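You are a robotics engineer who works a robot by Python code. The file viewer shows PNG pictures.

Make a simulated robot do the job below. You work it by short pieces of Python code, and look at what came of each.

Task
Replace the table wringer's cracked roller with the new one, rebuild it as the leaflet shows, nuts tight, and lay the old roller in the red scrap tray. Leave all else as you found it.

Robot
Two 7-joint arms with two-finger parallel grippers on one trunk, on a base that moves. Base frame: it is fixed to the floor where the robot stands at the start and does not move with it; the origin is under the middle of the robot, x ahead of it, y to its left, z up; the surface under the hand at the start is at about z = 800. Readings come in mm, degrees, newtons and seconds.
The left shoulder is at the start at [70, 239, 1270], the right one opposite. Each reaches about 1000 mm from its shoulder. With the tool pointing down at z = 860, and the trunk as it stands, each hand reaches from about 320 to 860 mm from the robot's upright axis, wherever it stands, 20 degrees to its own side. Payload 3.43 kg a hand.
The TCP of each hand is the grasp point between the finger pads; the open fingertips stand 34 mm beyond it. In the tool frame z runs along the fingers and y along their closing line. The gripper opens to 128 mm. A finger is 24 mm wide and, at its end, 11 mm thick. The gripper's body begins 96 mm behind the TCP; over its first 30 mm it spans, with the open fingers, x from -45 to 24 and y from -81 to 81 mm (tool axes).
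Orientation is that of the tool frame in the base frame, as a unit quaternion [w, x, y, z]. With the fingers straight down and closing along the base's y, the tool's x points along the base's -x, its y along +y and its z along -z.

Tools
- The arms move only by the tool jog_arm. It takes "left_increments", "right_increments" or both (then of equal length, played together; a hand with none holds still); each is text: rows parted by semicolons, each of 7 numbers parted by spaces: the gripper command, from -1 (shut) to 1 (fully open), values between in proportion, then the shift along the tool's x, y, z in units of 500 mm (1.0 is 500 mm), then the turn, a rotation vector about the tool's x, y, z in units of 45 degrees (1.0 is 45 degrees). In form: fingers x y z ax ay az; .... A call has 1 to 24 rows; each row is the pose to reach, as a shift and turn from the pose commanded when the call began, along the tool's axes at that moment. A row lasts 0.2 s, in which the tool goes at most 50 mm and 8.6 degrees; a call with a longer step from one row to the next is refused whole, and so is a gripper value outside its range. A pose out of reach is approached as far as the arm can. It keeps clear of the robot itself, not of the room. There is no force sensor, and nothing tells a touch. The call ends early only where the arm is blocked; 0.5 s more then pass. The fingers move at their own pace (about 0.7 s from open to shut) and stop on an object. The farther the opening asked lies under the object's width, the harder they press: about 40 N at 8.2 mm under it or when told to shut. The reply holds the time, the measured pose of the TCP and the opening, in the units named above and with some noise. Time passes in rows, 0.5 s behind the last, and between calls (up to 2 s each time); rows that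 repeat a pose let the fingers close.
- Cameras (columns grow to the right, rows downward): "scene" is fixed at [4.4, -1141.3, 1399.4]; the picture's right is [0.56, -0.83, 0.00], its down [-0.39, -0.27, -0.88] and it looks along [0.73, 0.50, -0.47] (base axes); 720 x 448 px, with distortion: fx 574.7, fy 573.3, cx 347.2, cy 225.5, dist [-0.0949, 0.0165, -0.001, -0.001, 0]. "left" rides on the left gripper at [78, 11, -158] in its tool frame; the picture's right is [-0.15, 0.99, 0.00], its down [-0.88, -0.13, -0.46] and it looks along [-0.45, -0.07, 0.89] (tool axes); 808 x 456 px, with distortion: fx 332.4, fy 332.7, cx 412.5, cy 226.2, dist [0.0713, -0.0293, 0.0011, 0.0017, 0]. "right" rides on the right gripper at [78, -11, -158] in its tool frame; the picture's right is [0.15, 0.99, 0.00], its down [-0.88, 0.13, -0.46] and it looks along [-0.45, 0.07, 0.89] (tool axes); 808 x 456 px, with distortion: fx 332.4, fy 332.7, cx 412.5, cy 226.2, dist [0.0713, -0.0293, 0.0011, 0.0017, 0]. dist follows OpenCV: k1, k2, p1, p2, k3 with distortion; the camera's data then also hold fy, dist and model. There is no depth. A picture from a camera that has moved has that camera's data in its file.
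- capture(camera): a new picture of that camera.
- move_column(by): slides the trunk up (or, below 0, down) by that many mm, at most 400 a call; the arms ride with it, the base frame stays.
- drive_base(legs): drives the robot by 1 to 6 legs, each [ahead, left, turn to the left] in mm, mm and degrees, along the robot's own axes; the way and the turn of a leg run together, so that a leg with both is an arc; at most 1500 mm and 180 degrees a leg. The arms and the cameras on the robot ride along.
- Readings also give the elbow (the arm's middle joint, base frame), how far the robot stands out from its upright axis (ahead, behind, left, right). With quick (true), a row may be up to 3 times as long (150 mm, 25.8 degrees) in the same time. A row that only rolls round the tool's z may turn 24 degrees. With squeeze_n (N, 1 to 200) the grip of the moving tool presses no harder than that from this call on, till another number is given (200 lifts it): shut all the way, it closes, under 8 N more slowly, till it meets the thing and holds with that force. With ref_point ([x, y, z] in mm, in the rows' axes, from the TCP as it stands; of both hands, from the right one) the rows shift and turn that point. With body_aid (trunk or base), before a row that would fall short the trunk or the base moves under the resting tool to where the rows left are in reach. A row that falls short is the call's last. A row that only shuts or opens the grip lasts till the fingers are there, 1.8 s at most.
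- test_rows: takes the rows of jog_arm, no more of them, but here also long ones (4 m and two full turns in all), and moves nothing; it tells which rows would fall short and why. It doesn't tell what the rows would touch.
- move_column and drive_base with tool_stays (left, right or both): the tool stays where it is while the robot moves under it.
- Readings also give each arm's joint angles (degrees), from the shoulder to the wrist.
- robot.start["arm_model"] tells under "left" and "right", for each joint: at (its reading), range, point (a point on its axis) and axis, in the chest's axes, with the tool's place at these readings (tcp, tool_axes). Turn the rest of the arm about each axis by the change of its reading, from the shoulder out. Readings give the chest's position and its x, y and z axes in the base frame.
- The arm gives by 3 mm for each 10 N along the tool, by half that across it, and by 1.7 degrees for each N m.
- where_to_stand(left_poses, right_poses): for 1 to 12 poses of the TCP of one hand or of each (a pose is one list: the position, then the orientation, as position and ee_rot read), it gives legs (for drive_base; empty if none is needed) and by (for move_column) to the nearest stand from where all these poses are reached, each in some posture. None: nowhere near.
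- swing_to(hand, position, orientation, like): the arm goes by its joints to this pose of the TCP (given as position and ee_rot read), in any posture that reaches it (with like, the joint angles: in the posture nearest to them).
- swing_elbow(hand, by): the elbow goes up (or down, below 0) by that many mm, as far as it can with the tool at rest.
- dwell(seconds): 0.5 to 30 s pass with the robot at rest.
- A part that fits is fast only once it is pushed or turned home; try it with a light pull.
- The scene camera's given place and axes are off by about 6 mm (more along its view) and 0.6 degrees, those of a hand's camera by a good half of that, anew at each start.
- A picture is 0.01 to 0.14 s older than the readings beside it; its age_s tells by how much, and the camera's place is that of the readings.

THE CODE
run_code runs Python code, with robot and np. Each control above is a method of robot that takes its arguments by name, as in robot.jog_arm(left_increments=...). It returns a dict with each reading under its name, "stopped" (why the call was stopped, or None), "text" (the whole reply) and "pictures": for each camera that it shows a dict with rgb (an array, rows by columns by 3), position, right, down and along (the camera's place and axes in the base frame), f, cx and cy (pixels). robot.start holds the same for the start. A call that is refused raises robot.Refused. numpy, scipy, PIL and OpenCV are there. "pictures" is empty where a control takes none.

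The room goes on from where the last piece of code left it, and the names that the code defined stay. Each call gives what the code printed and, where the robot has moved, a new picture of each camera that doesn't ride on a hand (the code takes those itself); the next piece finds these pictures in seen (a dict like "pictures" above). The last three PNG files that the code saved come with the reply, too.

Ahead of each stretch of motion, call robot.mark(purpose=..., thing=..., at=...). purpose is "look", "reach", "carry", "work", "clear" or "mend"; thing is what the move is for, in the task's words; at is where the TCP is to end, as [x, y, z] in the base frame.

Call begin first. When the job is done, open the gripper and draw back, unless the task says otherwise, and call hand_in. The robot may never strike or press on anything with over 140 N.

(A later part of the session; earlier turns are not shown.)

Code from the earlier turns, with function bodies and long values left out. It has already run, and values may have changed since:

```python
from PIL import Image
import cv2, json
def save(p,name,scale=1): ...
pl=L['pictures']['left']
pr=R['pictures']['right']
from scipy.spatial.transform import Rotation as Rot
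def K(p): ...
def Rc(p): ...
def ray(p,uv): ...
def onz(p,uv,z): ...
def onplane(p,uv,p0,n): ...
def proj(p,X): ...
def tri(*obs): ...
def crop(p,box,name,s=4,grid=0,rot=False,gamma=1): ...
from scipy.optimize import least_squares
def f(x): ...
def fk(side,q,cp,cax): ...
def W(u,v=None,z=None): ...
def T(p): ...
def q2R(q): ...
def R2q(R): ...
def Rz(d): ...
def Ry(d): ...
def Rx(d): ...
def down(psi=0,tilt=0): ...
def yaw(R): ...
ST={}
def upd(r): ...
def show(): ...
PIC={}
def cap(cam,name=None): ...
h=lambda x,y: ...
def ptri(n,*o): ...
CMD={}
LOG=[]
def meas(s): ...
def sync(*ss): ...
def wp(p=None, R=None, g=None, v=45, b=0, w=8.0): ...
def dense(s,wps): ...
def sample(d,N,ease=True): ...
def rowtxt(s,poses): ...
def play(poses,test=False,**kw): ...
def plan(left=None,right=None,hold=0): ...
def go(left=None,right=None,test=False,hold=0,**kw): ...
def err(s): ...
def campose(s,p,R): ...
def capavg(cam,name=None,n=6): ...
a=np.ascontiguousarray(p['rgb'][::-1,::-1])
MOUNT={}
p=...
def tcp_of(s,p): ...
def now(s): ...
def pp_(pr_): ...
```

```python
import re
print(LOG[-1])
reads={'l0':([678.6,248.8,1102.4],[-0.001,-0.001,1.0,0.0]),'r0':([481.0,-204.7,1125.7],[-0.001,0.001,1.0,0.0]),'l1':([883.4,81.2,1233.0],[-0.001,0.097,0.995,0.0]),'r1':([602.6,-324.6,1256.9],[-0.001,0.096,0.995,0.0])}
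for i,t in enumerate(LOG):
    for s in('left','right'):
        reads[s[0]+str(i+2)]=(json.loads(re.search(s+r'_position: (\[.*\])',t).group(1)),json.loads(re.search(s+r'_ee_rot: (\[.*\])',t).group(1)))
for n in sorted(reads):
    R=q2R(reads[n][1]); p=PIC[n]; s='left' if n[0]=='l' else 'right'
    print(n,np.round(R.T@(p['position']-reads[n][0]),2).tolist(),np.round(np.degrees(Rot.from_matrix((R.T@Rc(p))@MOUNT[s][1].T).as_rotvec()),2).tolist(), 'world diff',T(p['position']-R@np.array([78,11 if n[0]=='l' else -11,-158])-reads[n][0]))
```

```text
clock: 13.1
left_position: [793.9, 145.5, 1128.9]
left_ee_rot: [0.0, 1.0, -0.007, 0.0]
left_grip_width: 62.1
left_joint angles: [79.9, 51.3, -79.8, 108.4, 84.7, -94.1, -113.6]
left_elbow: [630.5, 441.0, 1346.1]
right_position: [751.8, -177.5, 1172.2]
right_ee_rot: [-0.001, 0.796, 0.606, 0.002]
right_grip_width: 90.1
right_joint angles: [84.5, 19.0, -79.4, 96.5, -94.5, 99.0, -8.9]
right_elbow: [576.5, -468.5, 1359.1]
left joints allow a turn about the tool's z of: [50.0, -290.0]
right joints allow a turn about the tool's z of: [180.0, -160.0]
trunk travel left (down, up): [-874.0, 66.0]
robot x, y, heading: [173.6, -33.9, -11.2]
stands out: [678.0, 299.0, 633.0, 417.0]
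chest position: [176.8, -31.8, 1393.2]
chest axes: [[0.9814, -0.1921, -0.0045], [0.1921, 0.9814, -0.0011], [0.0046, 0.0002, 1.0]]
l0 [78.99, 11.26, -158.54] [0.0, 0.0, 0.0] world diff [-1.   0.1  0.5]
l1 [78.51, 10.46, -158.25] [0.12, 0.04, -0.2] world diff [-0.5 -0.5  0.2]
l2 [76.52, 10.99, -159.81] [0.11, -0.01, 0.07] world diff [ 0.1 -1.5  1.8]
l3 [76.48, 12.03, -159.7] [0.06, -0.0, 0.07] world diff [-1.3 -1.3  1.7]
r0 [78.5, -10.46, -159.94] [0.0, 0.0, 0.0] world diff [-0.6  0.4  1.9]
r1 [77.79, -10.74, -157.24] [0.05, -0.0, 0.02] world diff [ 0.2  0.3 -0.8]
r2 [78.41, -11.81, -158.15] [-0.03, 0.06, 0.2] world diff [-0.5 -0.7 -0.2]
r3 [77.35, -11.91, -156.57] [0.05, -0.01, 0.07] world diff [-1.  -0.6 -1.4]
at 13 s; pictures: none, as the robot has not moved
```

```python
for s,y in(('left',11),('right',-11)): MOUNT[s]=(np.array([78.,y,-158]),MOUNT[s][1])
for i in range(3):
    upd(robot.dwell(seconds=0.5))
    for s in('left','right'):
        pf,Rf,_=fk(s,ST[s+'_joint angles'],ST['chest position'],ST['chest axes'])
        print(s,'cam',pp_(now(s)),' meas',pp_(meas(s)),' fk',T(pf))
```

```text
left cam [751.7, 289.4, 1130.6] yaw -170.18 zdir [-0.01, 0.07]  meas [753.1, 290.4, 1128.9] yaw -170.10 zdir [0.0, 0.0]  fk [ 748.9  289.7 1132.8]
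right cam [770.4, -35.8, 1170.8] yaw -94.80 zdir [0.02, 0.24]  meas [771.5, -35.2, 1172.1] yaw -94.74 zdir [-0.01, 0.16]  fk [ 767.4  -34.8 1175.1]
left cam [751.7, 289.4, 1130.6] yaw -170.18 zdir [-0.01, 0.07]  meas [753.1, 290.4, 1128.9] yaw -170.10 zdir [0.0, 0.0]  fk [ 748.9  289.7 1132.8]
right cam [770.4, -35.8, 1170.8] yaw -94.80 zdir [0.03, 0.24]  meas [771.6, -35.1, 1172.2] yaw -94.74 zdir [-0.01, 0.16]  fk [ 767.6  -34.6 1175.8]
left cam [751.7, 289.4, 1130.6] yaw -170.18 zdir [-0.01, 0.07]  meas [753.1, 290.4, 1128.9] yaw -170.10 zdir [0.0, 0.0]  fk [ 748.9  289.7 1132.8]
right cam [770.4, -35.8, 1170.9] yaw -94.80 zdir [0.03, 0.24]  meas [771.6, -35.1, 1172.3] yaw -94.74 zdir [-0.01, 0.16]  fk [ 767.6  -34.6 1175.8]
at 15 s; pictures: scene
```

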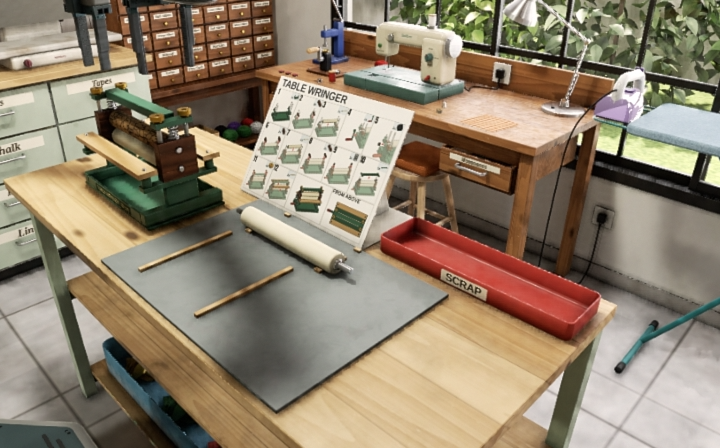

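```python
capavg('left','l3'); capavg('right','r3')
def csync(*ss):
    for s in ss or ('left','right'): CMD[s]=now(s)
# take the tracked aim back to what was really commanded
CMD['left']=(CMD['left'][0]+W(.3,-.3,0),CMD['left'][1]); CMD['right']=(CMD['right'][0]+W(-2.5,0,1),CMD['right'][1])
def rep():
    for s in('left','right'):
        n=now(s); print(s,'cmd',pp_(CMD[s]),'| cam',pp_(n),'| read',T(meas(s)[0]),'w',ST[s+'_grip_width'],'q',ST[s+'_joint angles'])
    print('t',ST['clock'])
go(left=[wp((742,290,1105),down(-212),g=50)],right=[wp((748,-31,1132),down(-180),g=62)])
rep(); capavg('left','l4'); capavg('right','r4')
go(right=[wp((738,-30,1105),down(-250),g=50)])
rep(); capavg('right','r5')
save(PIC['l4'],'l.png',2); save(PIC['r4'],'a.png',2); save(PIC['r5'],'r.png',2)
```

```text
left cmd [742.0, 290.0, 1105.0] yaw 148.00 zdir [-0.0, -0.0] | cam [739.7, 288.7, 1104.6] yaw 148.19 zdir [0.04, -0.12] | read [ 742.   289.3 1104.4] w 51.2 q [78.2, 52.3, -82.1, 110.2, 82.6, -90.8, -154.2]
right cmd [748.0, -31.0, 1132.0] yaw 180.00 zdir [-0.0, 0.0] | cam [747.4, -30.0, 1133.4] yaw 179.89 zdir [0.49, -0.03] | read [ 746.8  -30.7 1133.9] w 61.9 q [78.5, 19.3, -78.2, 101.3, -99.7, 99.7, 79.7]
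t 17.9
left cmd [742.0, 290.0, 1105.0] yaw 148.00 zdir [-0.0, -0.0] | cam [739.7, 288.7, 1104.6] yaw 148.20 zdir [0.04, -0.12] | read [ 742.   289.2 1104.4] w 51.2 q [78.2, 52.3, -82.1, 110.2, 82.6, -90.8, -154.2]
right cmd [738.0, -30.0, 1105.0] yaw 110.00 zdir [0.0, -0.0] | cam [736.4, -29.9, 1104.3] yaw 110.06 zdir [0.2, -0.14] | read [ 735.3  -29.5 1104.5] w 50.2 q [73.6, 19.0, -76.3, 102.6, -103.9, 101.0, 149.9]
t 20.4
at 20 s; pictures: scene, l.png, a.png, r.png
```

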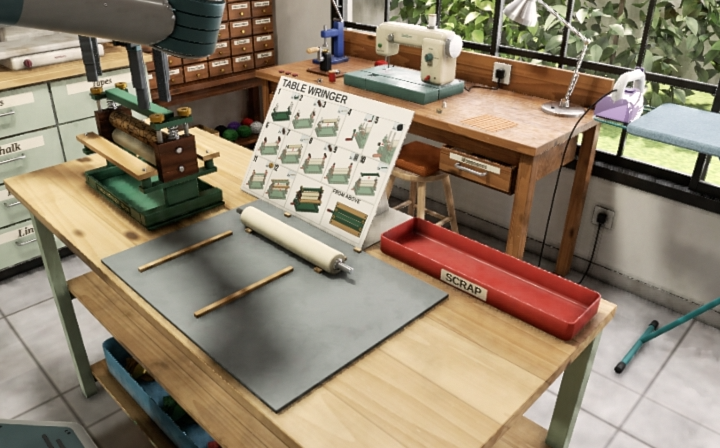

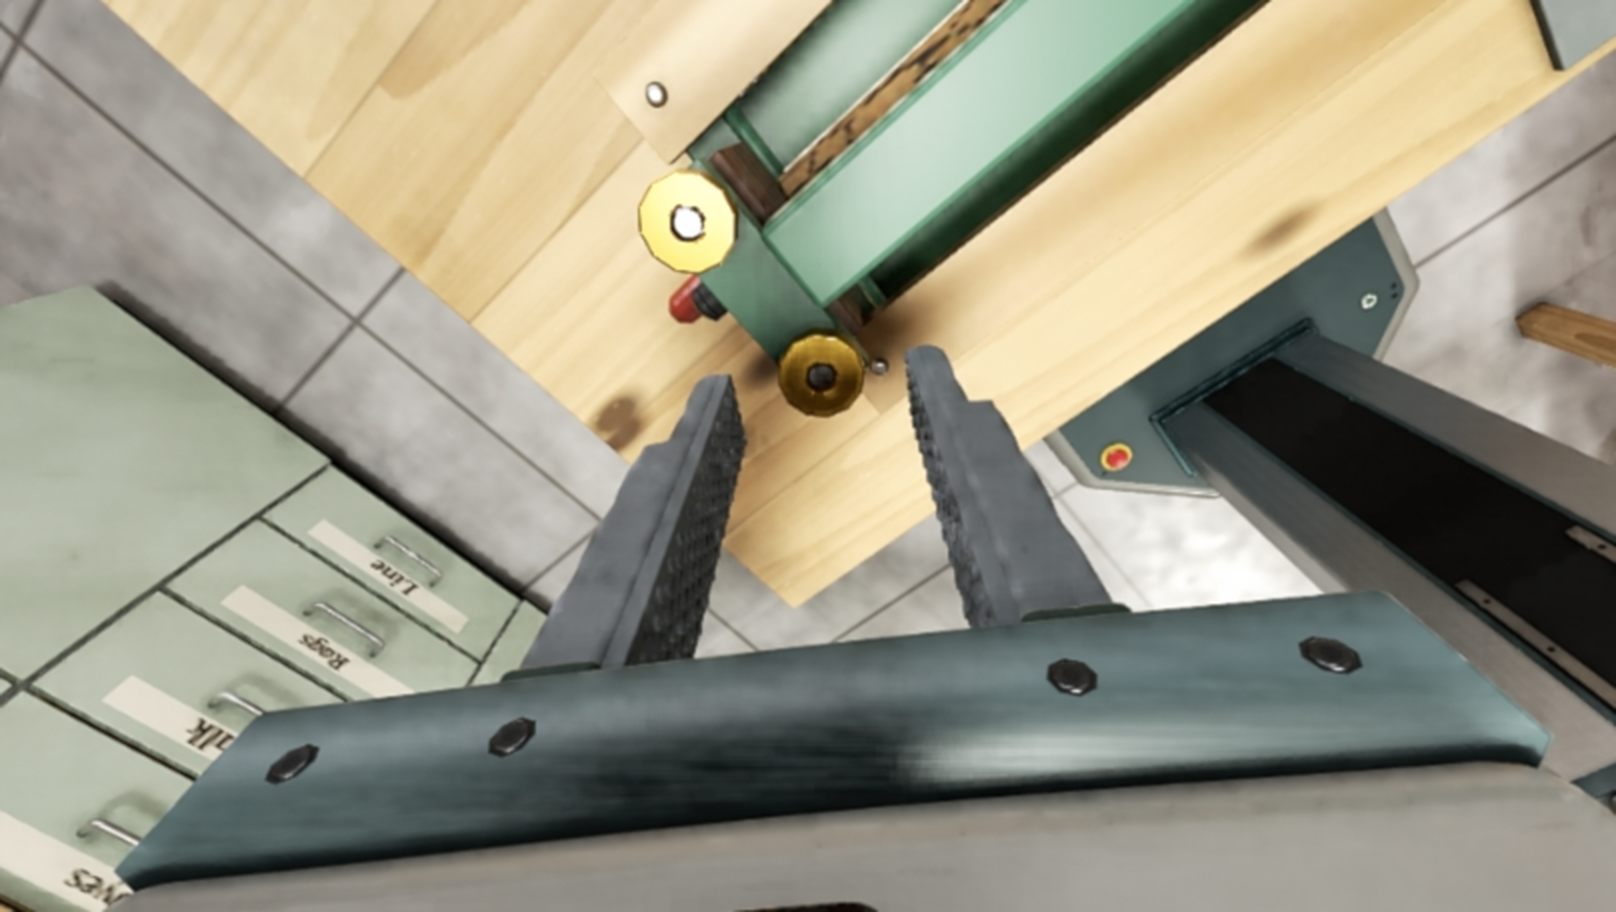

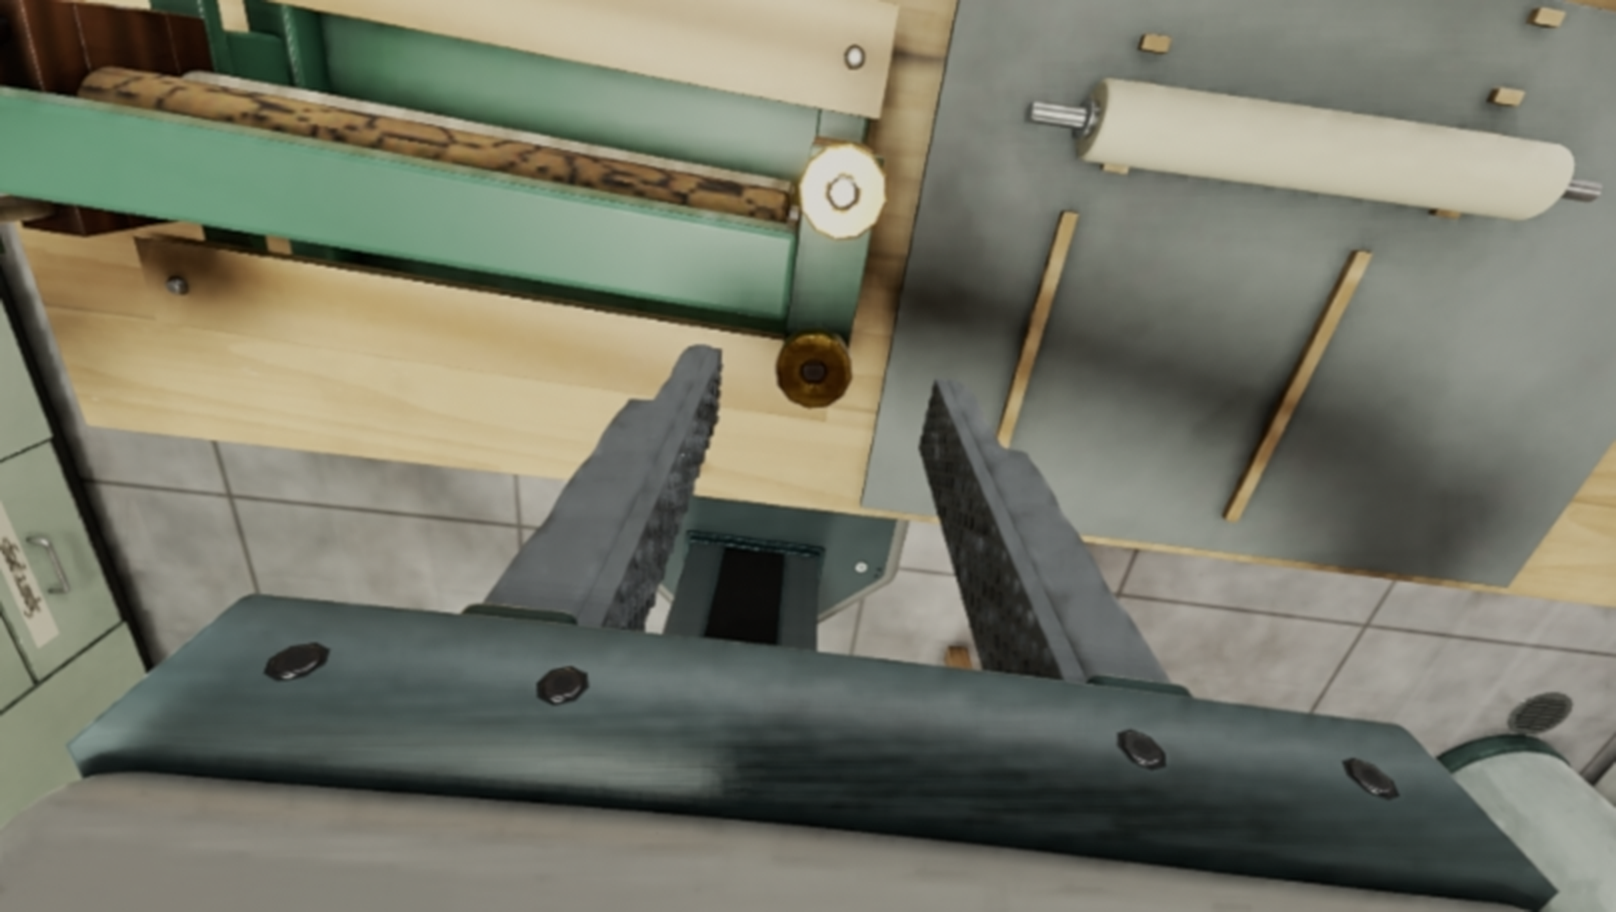

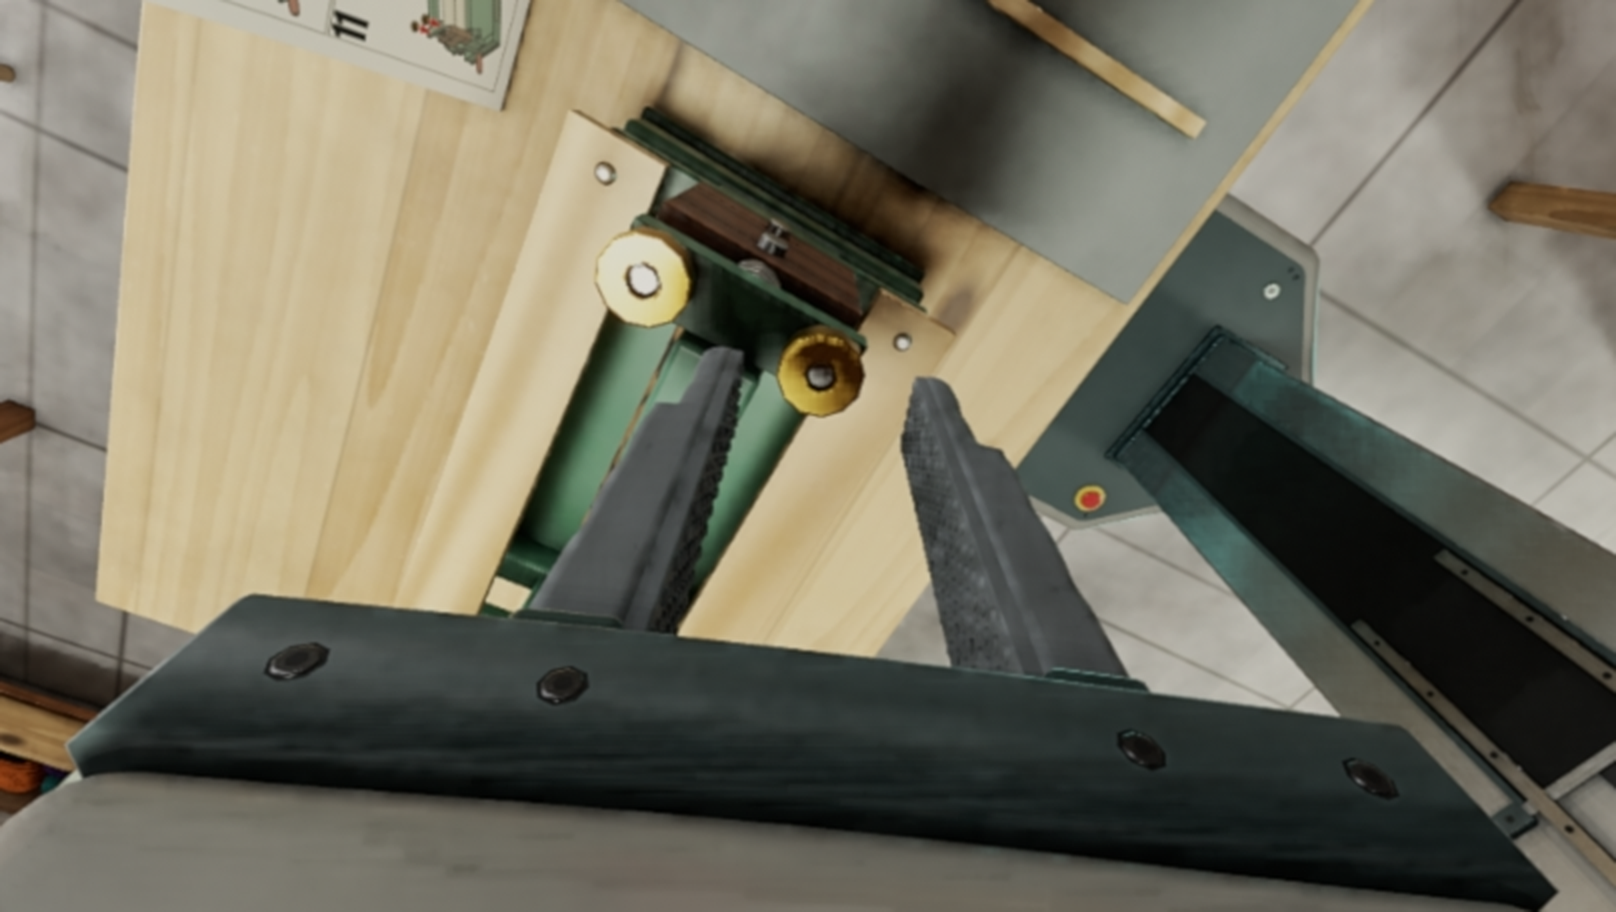

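```python
OBS={}
def ob(name,**kw):
    OBS.setdefault(name,{}).update({k:np.array(h(*v)) for k,v in kw.items()})
ob('LF',l0=(621,637),l2=(733,291),l3=(818,377),l4=(821,376),r1=(1598,526))
ob('LR',l1=(908,163),l2=(884,285),l3=(825,196),l4=(687,222),r1=(1537,607))
ob('RF',l1=(178,110),r3=(743,299),r4=(814,372),r5=(821,376))
ob('RR',l1=(254,256),r3=(894,310),r4=(843,192),r5=(643,280))
ob('pRF',l1=(297,16),r1=(1062,331),r0=(853,592),l0=(25,393),l3=(1402,403),r3=(681,244),r5=(902,342))
ob('pLF',r1=(1489,394),l0=(672,426),l2=(677,248),l4=(879,367),r4=(177,285))
ob('pLR',r1=(1378,566),l1=(895,229),l2=(950,236),l3=(828,53),l4=(656,94))
ob('pRR',r1=(1002,512),l1=(418,295),l3=(1556,76),r3=(956,266),r4=(854,56),r5=(605,173))
ob('b1n',r1=(856,116),r0=(683,292),l3=(1437,484),r4=(1003,445),r5=(1200,131))
ob('b1f',r1=(822,372),r0=(626,538),r3=(832,427),r4=(1070,213))
ob('b2n',r1=(599,74),r0=(375,187),r3=(599,605),r4=(1232,519))
ob('b2f',l1=(45,252),r3=(821,613),r4=(1362,252))
ob('mFL',r1=(988,84),r0=(832,287),l0=(25,57),l3=(1286,511),r3=(519,288),r4=(862,505),r5=(1126,302),l4=(1562,68))
ob('tFL',r0=(1545,510),l0=(1071,74),l3=(556,509),l4=(795,607),r4=(86,426))
ob('chk',l1=(315,333),r1=(790,458),r3=(945,453),r4=(1156,43))
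ob('chk2',l1=(78,371),r3=(915,649),r4=(1508,96))
def corr(p,x,d=None):
    q=dict(p); R=Rc(p); q['position']=p['position']+R@x[:3]; R=R@Rot.from_rotvec(np.radians(x[3:6])).as_matrix()
    if d is not None: q['position']=q['position']+d[:3]; R=Rot.from_rotvec(np.radians(d[3:])).as_matrix()@R
    q['right'],q['down'],q['along']=R.T; return q
CAL={'l':np.zeros(6),'r':np.zeros(6)}
def BA(sp=0.5,sr=0.05,verbose=True):
    names=list(OBS); views=sorted({v for n in names for v in OBS[n]})
    X0=[tri(*[(PIC[v],uv) for v,uv in OBS[n].items()])[0] for n in names]
    def un(x): return {'l':x[:6],'r':x[6:12]},x[12:12+3*len(names)].reshape(-1,3),x[12+3*len(names):].reshape(-1,6)
    def f(x,det=False):
        c,X,D=un(x); P={v:corr(PIC[v],c[v[0]],D[i]) for i,v in enumerate(views)}; r=[]
        for n,Xi in zip(names,X):
            e={v:proj(P[v],Xi)-uv for v,uv in OBS[n].items()}
            if det: print(n,T(Xi),{k:np.round(v,1).tolist() for k,v in e.items()})
            r+=[v/0.4 for v in e.values()]
        for s in 'lr': r+=[c[s][:3]/2.5,c[s][3:]/.3]
        r+=[(D[:,:3]/sp).ravel(),(D[:,3:]/sr).ravel()]
        return np.concatenate(r)
    r=least_squares(f,np.r_[np.zeros(12),np.ravel(X0),np.zeros(6*len(views))],loss='soft_l1',f_scale=2)
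    c,X,D=un(r.x); print('cost',r.cost,{k:np.round(v,2).tolist() for k,v in c.items()})
    if verbose:
        f(r.x,True)
        for v,d in zip(views,D): print(v,T(d[:3]),np.round(d[3:],2).tolist())
    return c,dict(zip(names,T(X))),dict(zip(views,D))
for sp,sr in((.02,.005),(.7,.08)): c,XX,DD=BA(sp,sr)
```

```text
cost 288.98923291204824 {'l': [0.6, -0.14, -1.15, -0.27, 0.05, -0.3], 'r': [-0.17, 2.19, 0.59, 0.31, 0.16, -0.26]}
LF [ 739.3  291.  1049.4] {'l0': [-0.6, -0.3], 'l2': [0.1, -0.8], 'l3': [0.7, 0.2], 'l4': [-0.6, 0.0], 'r1': [0.2, 0.1]}
LR [ 803.5  290.  1050.3] {'l1': [0.6, 0.2], 'l2': [-0.4, -0.3], 'l3': [1.0, 0.9], 'l4': [-0.6, -0.1], 'r1': [-0.8, 0.5]}
RF [ 736.8  -28.8 1053. ] {'l1': [-0.1, -0.2], 'r3': [0.1, -1.0], 'r4': [0.4, 0.7], 'r5': [-0.5, -0.3]}
RR [ 800.2  -29.5 1052.7] {'l1': [0.1, -0.1], 'r3': [0.4, -0.6], 'r4': [0.5, 1.6], 'r5': [-0.5, -0.1]}
pRF [690.7 -28.  941.5] {'l1': [1.7, -0.8], 'r1': [-0.2, -0.2], 'r0': [-0.1, -0.4], 'l0': [-0.5, 0.9], 'l3': [0.3, 0.1], 'r3': [0.4, -1.3], 'r5': [0.2, -0.3]}
pLF [693.8 291.9 941.7] {'r1': [1.0, -0.1], 'l0': [-0.9, 0.4], 'l2': [0.2, -1.2], 'l4': [-0.8, -0.4], 'r4': [0.7, 0.8]}
pLR [849.2 289.6 942.4] {'r1': [0.1, -0.3], 'l1': [0.8, -0.4], 'l2': [0.2, -0.5], 'l3': [1.4, 1.3], 'l4': [-0.8, -0.8]}
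pRR [846.6 -29.5 941.6] {'r1': [-0.2, 0.2], 'l1': [1.3, -0.3], 'l3': [0.3, 0.5], 'r3': [0.9, -1.1], 'r4': [0.3, 1.2], 'r5': [-0.3, -0.5]}
b1n [ 575.5 -192.9  819.6] {'r1': [0.2, -0.6], 'r0': [-0.3, 0.6], 'l3': [-0.1, -0.6], 'r4': [-6.8, 22.8], 'r5': [-0.0, -0.9]}
b1f [ 789.3 -189.   821.7] {'r1': [-0.0, -0.1], 'r0': [-0.7, 0.1], 'r3': [0.7, -0.5], 'r4': [-0.1, 0.5]}
b2n [ 578.  -394.1  816.7] {'r1': [-0.6, -0.5], 'r0': [-0.4, 0.9], 'r3': [-0.1, -0.5], 'r4': [-0.6, -0.0]}
b2f [ 791.5 -383.5  826.6] {'l1': [0.3, 0.7], 'r3': [-0.1, -0.0], 'r4': [0.1, 0.7]}
mFL [539.6 -94.8 808.6] {'r1': [-0.5, -0.7], 'r0': [-0.1, 0.4], 'l0': [-1.2, 0.2], 'l3': [-1.7, -0.3], 'r3': [-0.1, -0.6], 'r4': [-0.0, 0.2], 'r5': [-0.0, -0.2], 'l4': [-0.3, -0.2]}
tFL [520.7 510.2 805.2] {'r0': [0.9, -1.2], 'l0': [-0.1, 0.9], 'l3': [1.0, -0.2], 'l4': [-1.6, 0.5], 'r4': [0.2, 0.2]}
chk [ 886.6 -208.4  820.7] {'l1': [0.3, 0.6], 'r1': [-0.6, 0.7], 'r3': [0.1, 0.1], 'r4': [-0.3, 0.9]}
chk2 [ 889.3 -426.9  821.5] {'l1': [0.4, 0.5], 'r3': [0.5, 0.3], 'r4': [-0.0, 0.8]}
l0 [ 0. -0.  0.] [-0.0, -0.0, -0.0]
l1 [ 0.  0. -0.] [0.0, -0.0, 0.0]
l2 [ 0.  0. -0.] [0.0, -0.0, -0.0]
l3 [-0. -0. -0.] [-0.0, 0.0, 0.0]
l4 [0. 0. 0.] [0.0, -0.0, -0.0]
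r0 [ 0. -0.  0.] [-0.0, -0.0, 0.0]
r1 [-0. -0.  0.] [-0.0, 0.0, -0.0]
r3 [ 0.  0. -0.] [0.0, -0.0, 0.0]
r4 [-0. -0. -0.] [-0.0, 0.01, -0.0]
r5 [ 0. -0. -0.] [-0.0, -0.0, 0.0]
cost 180.2758840203936 {'l': [0.77, 0.38, -0.08, -0.14, 0.01, -0.23], 'r': [-0.17, 1.31, 0.86, 0.26, 0.13, -0.2]}
LF [ 739.5  291.  1049.7] {'l0': [-0.0, -0.2], 'l2': [0.0, 0.0], 'l3': [-0.1, -0.2], 'l4': [0.2, -0.0], 'r1': [0.2, 0.2]}
LR [ 803.6  290.2 1050.6] {'l1': [-0.2, 0.3], 'l2': [-0.4, 0.1], 'l3': [-0.3, -0.1], 'l4': [0.0, 0.3], 'r1': [-0.4, 0.5]}
RF [ 736.5  -28.6 1050.9] {'l1': [-0.2, -0.3], 'r3': [-0.2, -0.2], 'r4': [0.1, -0.3], 'r5': [-0.3, -0.1]}
RR [ 800.2  -29.3 1050.6] {'l1': [0.1, -0.0], 'r3': [0.1, 0.1], 'r4': [0.1, 0.0], 'r5': [0.0, 0.2]}
pRF [690.5 -27.9 941.2] {'l1': [0.3, -0.5], 'r1': [-0.2, 0.1], 'r0': [-0.0, -0.4], 'l0': [0.2, 0.3], 'l3': [0.6, 0.1], 'r3': [0.3, -0.1], 'r5': [0.3, 0.2]}
pLF [694.  291.8 941.2] {'r1': [0.3, -0.1], 'l0': [-0.2, -0.1], 'l2': [0.2, -0.2], 'l4': [-0.1, -0.5], 'r4': [-0.1, 0.2]}
pLR [849.4 289.9 942.1] {'r1': [0.1, -0.4], 'l1': [0.1, -0.1], 'l2': [0.2, -0.1], 'l3': [0.3, 0.3], 'l4': [-0.2, -0.2]}
pRR [846.2 -29.6 941. ] {'r1': [0.0, 0.0], 'l1': [0.2, -0.1], 'l3': [0.1, 0.1], 'r3': [0.4, -0.2], 'r4': [0.2, 0.0], 'r5': [0.2, 0.0]}
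b1n [ 575.2 -193.   818.7] {'r1': [0.1, -0.2], 'r0': [-0.2, 0.2], 'l3': [-0.1, -0.5], 'r4': [-6.3, 22.1], 'r5': [-0.0, -0.7]}
b1f [ 788.2 -188.4  822.1] {'r1': [0.6, -0.1], 'r0': [-0.4, -0.1], 'r3': [0.3, -0.0], 'r4': [0.0, 0.1]}
b2n [ 577.  -393.5  816.9] {'r1': [-0.1, -0.1], 'r0': [-0.0, 0.1], 'r3': [-0.2, 0.1], 'r4': [-0.1, -0.2]}
b2f [ 790.1 -385.   822.6] {'l1': [-0.0, 0.3], 'r3': [-0.5, -0.2], 'r4': [0.1, -0.0]}
mFL [539.5 -94.5 808.3] {'r1': [-0.5, -0.2], 'r0': [0.3, 0.5], 'l0': [-0.2, -0.1], 'l3': [-1.6, -0.0], 'r3': [-0.0, 0.4], 'r4': [0.2, -0.3], 'r5': [-0.1, 0.2], 'l4': [0.1, -0.0]}
tFL [521.6 508.9 805.6] {'r0': [0.2, -0.3], 'l0': [0.1, 0.4], 'l3': [0.7, 0.2], 'l4': [-0.6, 0.6], 'r4': [0.2, -0.1]}
chk [ 885.7 -208.7  817.9] {'l1': [-0.0, 0.4], 'r1': [-0.3, 0.2], 'r3': [-0.4, 0.1], 'r4': [-0.3, -0.0]}
chk2 [ 888.2 -429.   817.1] {'l1': [0.0, 0.1], 'r3': [-0.0, 0.0], 'r4': [-0.0, 0.1]}
l0 [ 0.8 -0.4 -0.1] [-0.1, -0.04, -0.02]
l1 [-0.2  0.6 -0. ] [0.05, -0.05, 0.02]
l2 [-0.   0.3 -0.1] [0.04, -0.04, -0.01]
l3 [-0.4 -0.5 -0.5] [-0.04, -0.0, 0.04]
l4 [0.6 0.1 0.9] [0.03, -0.05, -0.02]
r0 [ 0.1 -0.1  0. ] [-0.01, -0.01, 0.12]
r1 [-0.3 -0.4  0.9] [0.04, 0.06, -0.04]
r3 [ 0.3  0.7 -0. ] [0.03, 0.01, -0.06]
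r4 [-0.9 -0.4 -1.1] [0.03, 0.09, -0.05]
r5 [-0.1  0.1  0.1] [-0.02, 0.01, 0.06]
at 20 s; pictures: none, as the robot has not moved
```

```python
del OBS['b1n']['r4']
CAL,XX,DD=BA(.7,.08,False)
from PIL import ImageDraw
def cp(n,side=None):
    if isinstance(n,str): return corr(PIC[n],CAL[n[0]],DD.get(n)) if n[0] in 'lr' else PIC[n]
    return corr(n,CAL[side[0]])
def circ(c,r,n=48,ax='z'):
    a=np.linspace(0,2*np.pi,n+1); z=0*a
    return np.array(c)+r*(np.c_[np.cos(a),np.sin(a),z] if ax=='z' else np.c_[np.cos(a),z,np.sin(a)])
def over(p,box,name,lines,s=8,gamma=1,grid=0):
    im=crop(p,box,name,s,gamma=gamma,grid=grid); d=ImageDraw.Draw(im); cols=['red','cyan','magenta','yellow','lime','orange','white','blue']
    for i,Ln in enumerate(lines):
        uv=np.atleast_2d(proj(p,W(np.array(Ln,float)))); xy=[((u-box[0]+.5)*s,(v-box[1]+.5)*s) for u,v in uv]
        if len(xy)>1: d.line(xy,fill=cols[i%8],width=1)
        else: x,y=xy[0]; d.line([(x-6,y),(x+6,y)],fill=cols[i%8]); d.line([(x,y-6),(x,y+6)],fill=cols[i%8])
    im.save(name); return im
WY=np.degrees(np.arctan2(-(XX['LF'][0]+XX['LR'][0]-XX['RF'][0]-XX['RR'][0]),(XX['LF'][1]+XX['LR'][1]-XX['RF'][1]-XX['RR'][1]))); WC=np.mean([XX[k] for k in('LF','LR','RF','RR')],0); print(WY,WC)
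def WR(a,b=None,z=None):
    p=np.array(a,float) if b is None else np.array([a,b,z],float)
    return p@Rz(WY).T+np.array([WC[0],WC[1],0])
def rect(a0,a1,b0,b1,z): return WR([(a0,b0,z),(a1,b0,z),(a1,b1,z),(a0,b1,z),(a0,b0,z)])
lines=[circ(WR(-32,-160,1050.5),15),circ(WR(-32,-160,1040.5),15),circ(WR(32,-160,1050.5),15),circ(WR(32,-160,1040.5),15),rect(-44,44,-172,-148,1034),rect(-16,16,-148,148,1038),rect(-44,44,-172,-148,996)]
over(cp('l1'),(60,20,200,160),'a.png',lines,10)
def fing(s,p,w):
    t,R=tcp_of(s,p); return [T(t+np.array([(-12,y,0),(-12,y,34),(12,y,34),(12,y,0)])@R.T) for y in(-w/2,w/2)]+[T(t+np.array([(0,0,34),(0,0,54)])@R.T)]
over(corr(PIC['l4'],CAL['l']),(330,140,500,260),'b.png',fing('left',PIC['l4'],51.2),9,gamma=.7)
over(corr(PIC['r5'],CAL['r']),(330,140,500,260),'c.png',fing('right',PIC['r5'],50.2),9,gamma=.7)
```

```text
cost 43.47107704912884 {'l': [0.71, 0.29, -0.1, -0.15, 0.02, -0.23], 'r': [-0.12, 1.39, 0.88, 0.28, 0.13, -0.2]}
-0.5695905045554316 [ 770.   130.8 1050.4]
at 20 s; pictures: a.png, b.png, c.png
```

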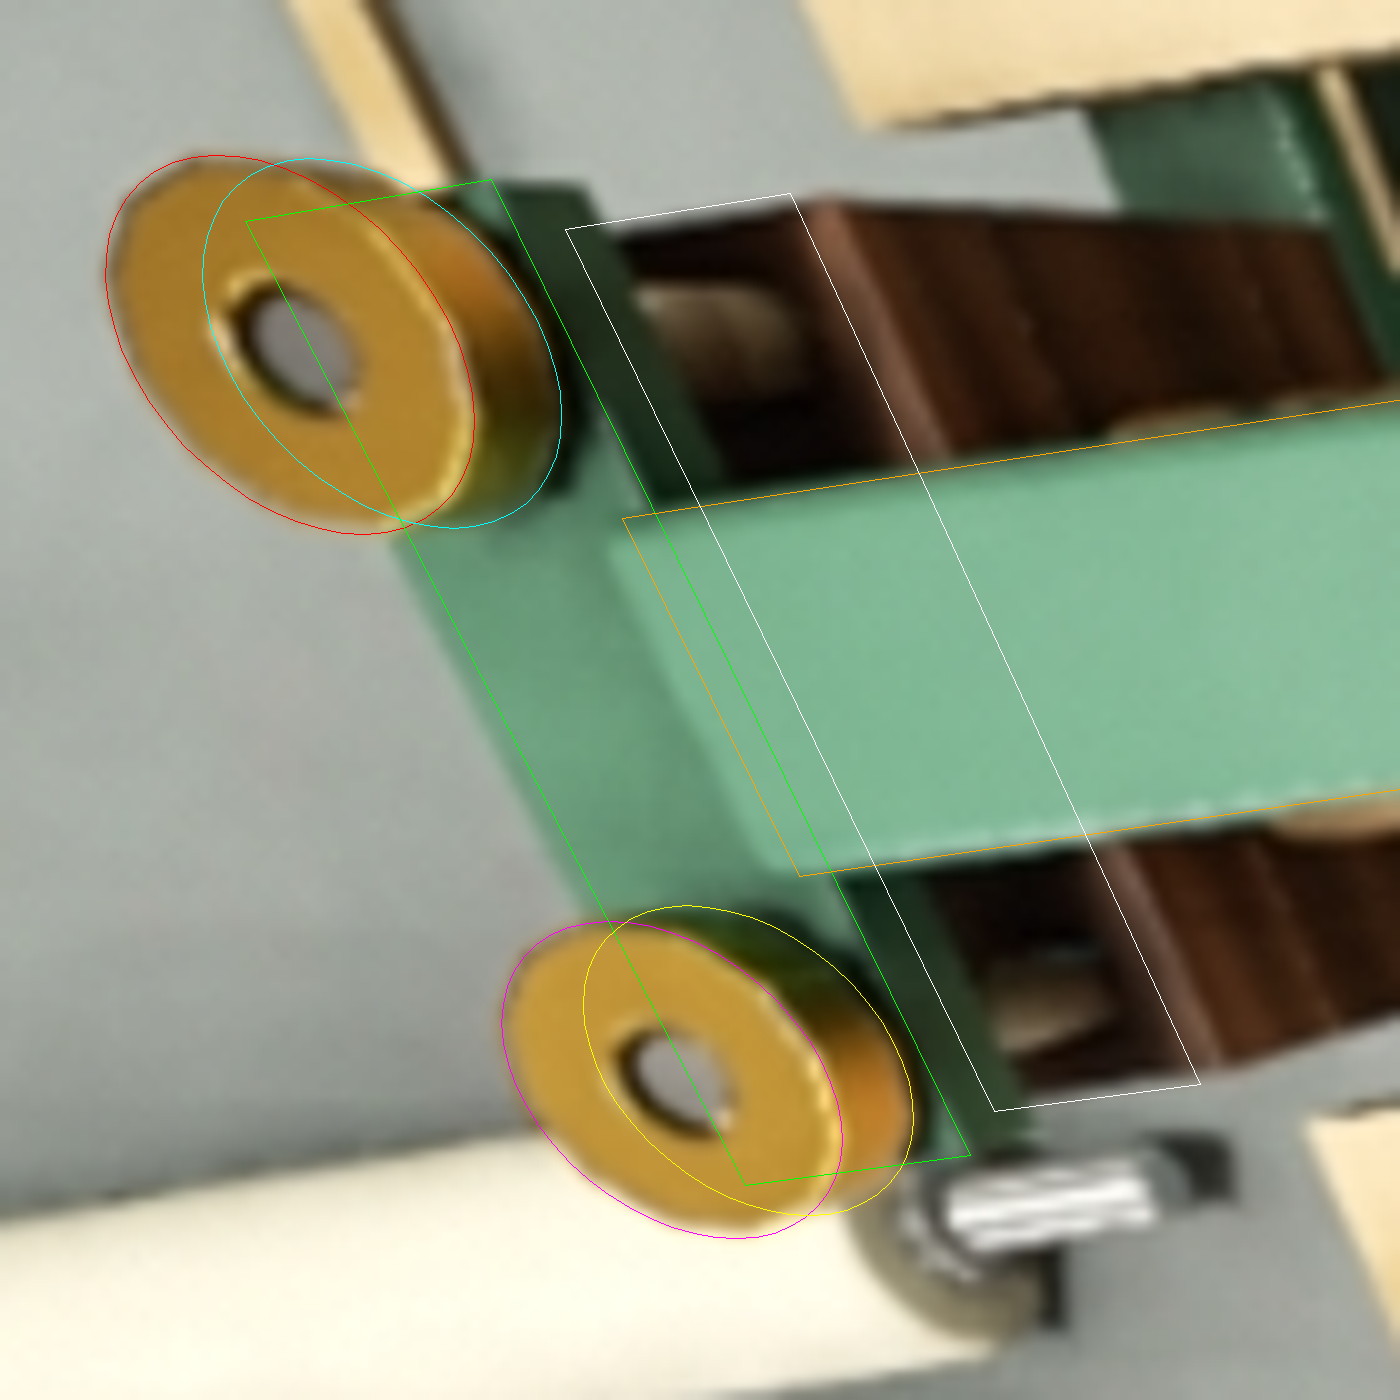

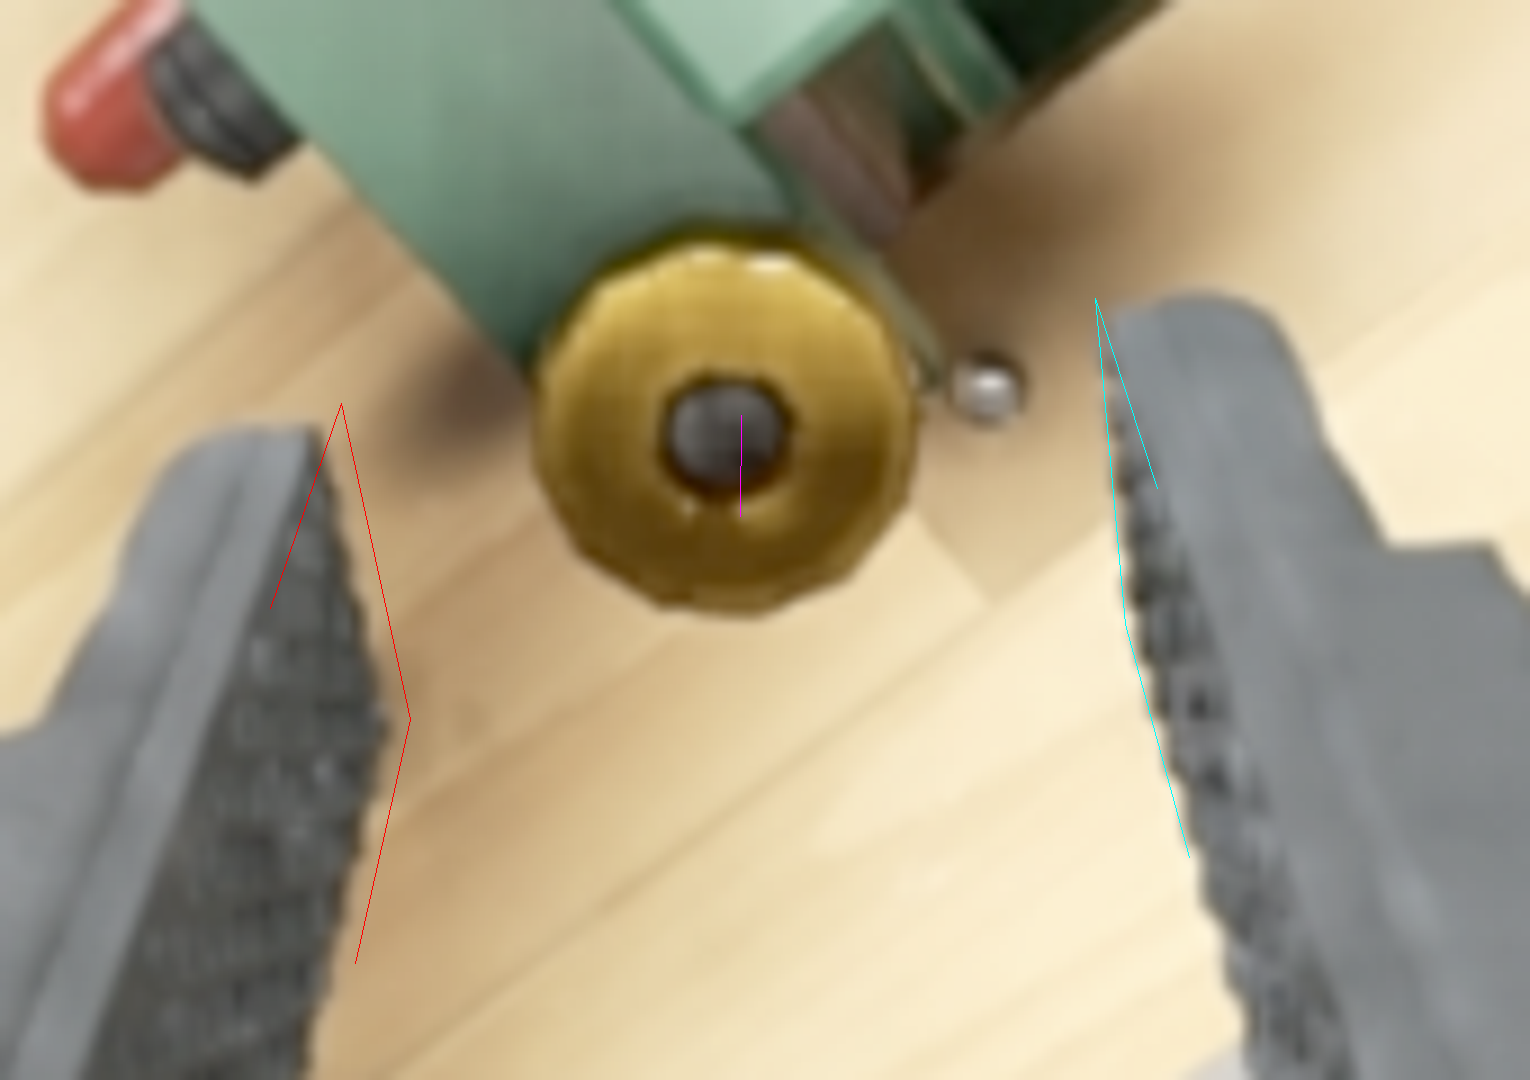

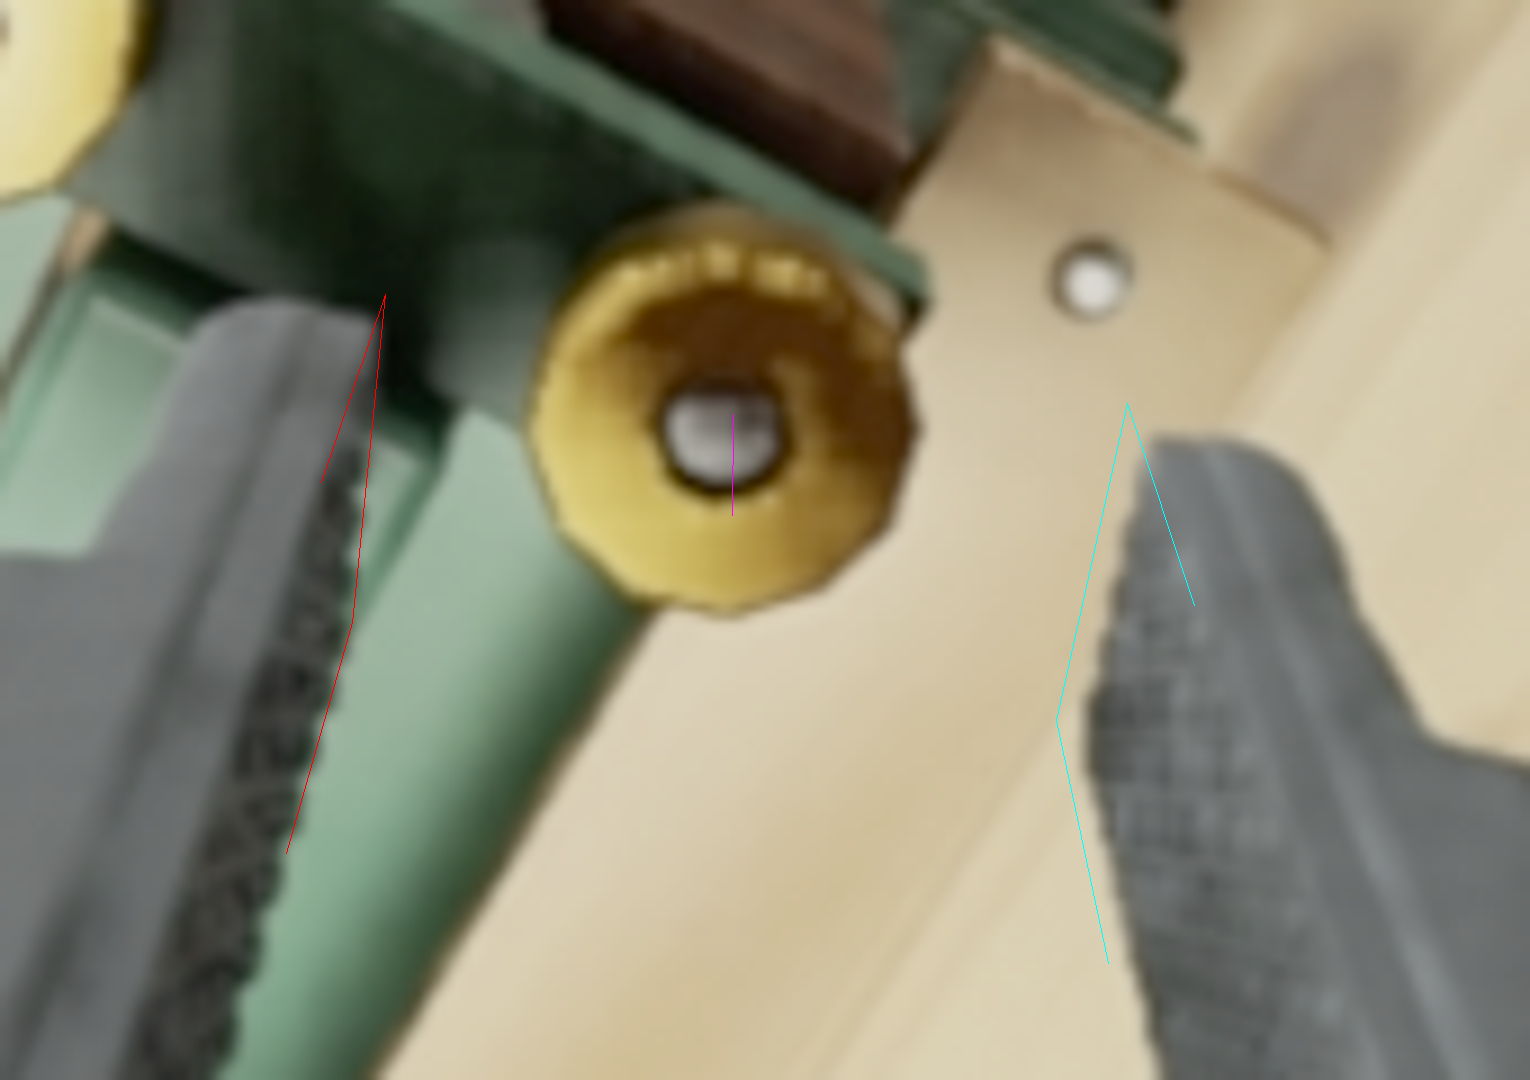

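```python
def montage(items,name,s=10,r=20,cols=4,gamma=.7,grid=10):
    ims=[]
    for p,(u,v) in items:
        u=int(round(u));v=int(round(v)); ims.append(crop(p,(u-r,v-r,u+r,v+r),'/tmp/_t.jpg',s,grid=grid,gamma=gamma))
    w=2*r*s; M=Image.new('RGB',(w*cols,w*int(np.ceil(len(ims)/cols))))
    for i,im in enumerate(ims): M.paste(im,(w*(i%cols),w*(i//cols)))
    M.save(name)
WID=dict(l1=127.8,l2=90.4,l3=62.1,l4=51.2,r1=128.1,r3=90.1,r4=61.9,r5=50.2,l0=127.8,r0=128.1)
def toolpt(s,p,x):
    t,R=tcp_of(s,p); return proj(corr(p,CAL[s[0]]),t+np.array(x,float)@R.T)
for s,ns in(('left',['l1','l2','l3','l4']),('right',['r1','r3','r4','r5'])):
    montage([(PIC[n],toolpt(s,PIC[n],(0,sg*WID[n]/2,34))) for sg in(-1,1) for n in ns],s[0]+'.png',s=8,r=28)
```

```text
at 20 s; pictures: l.png, r.png
```

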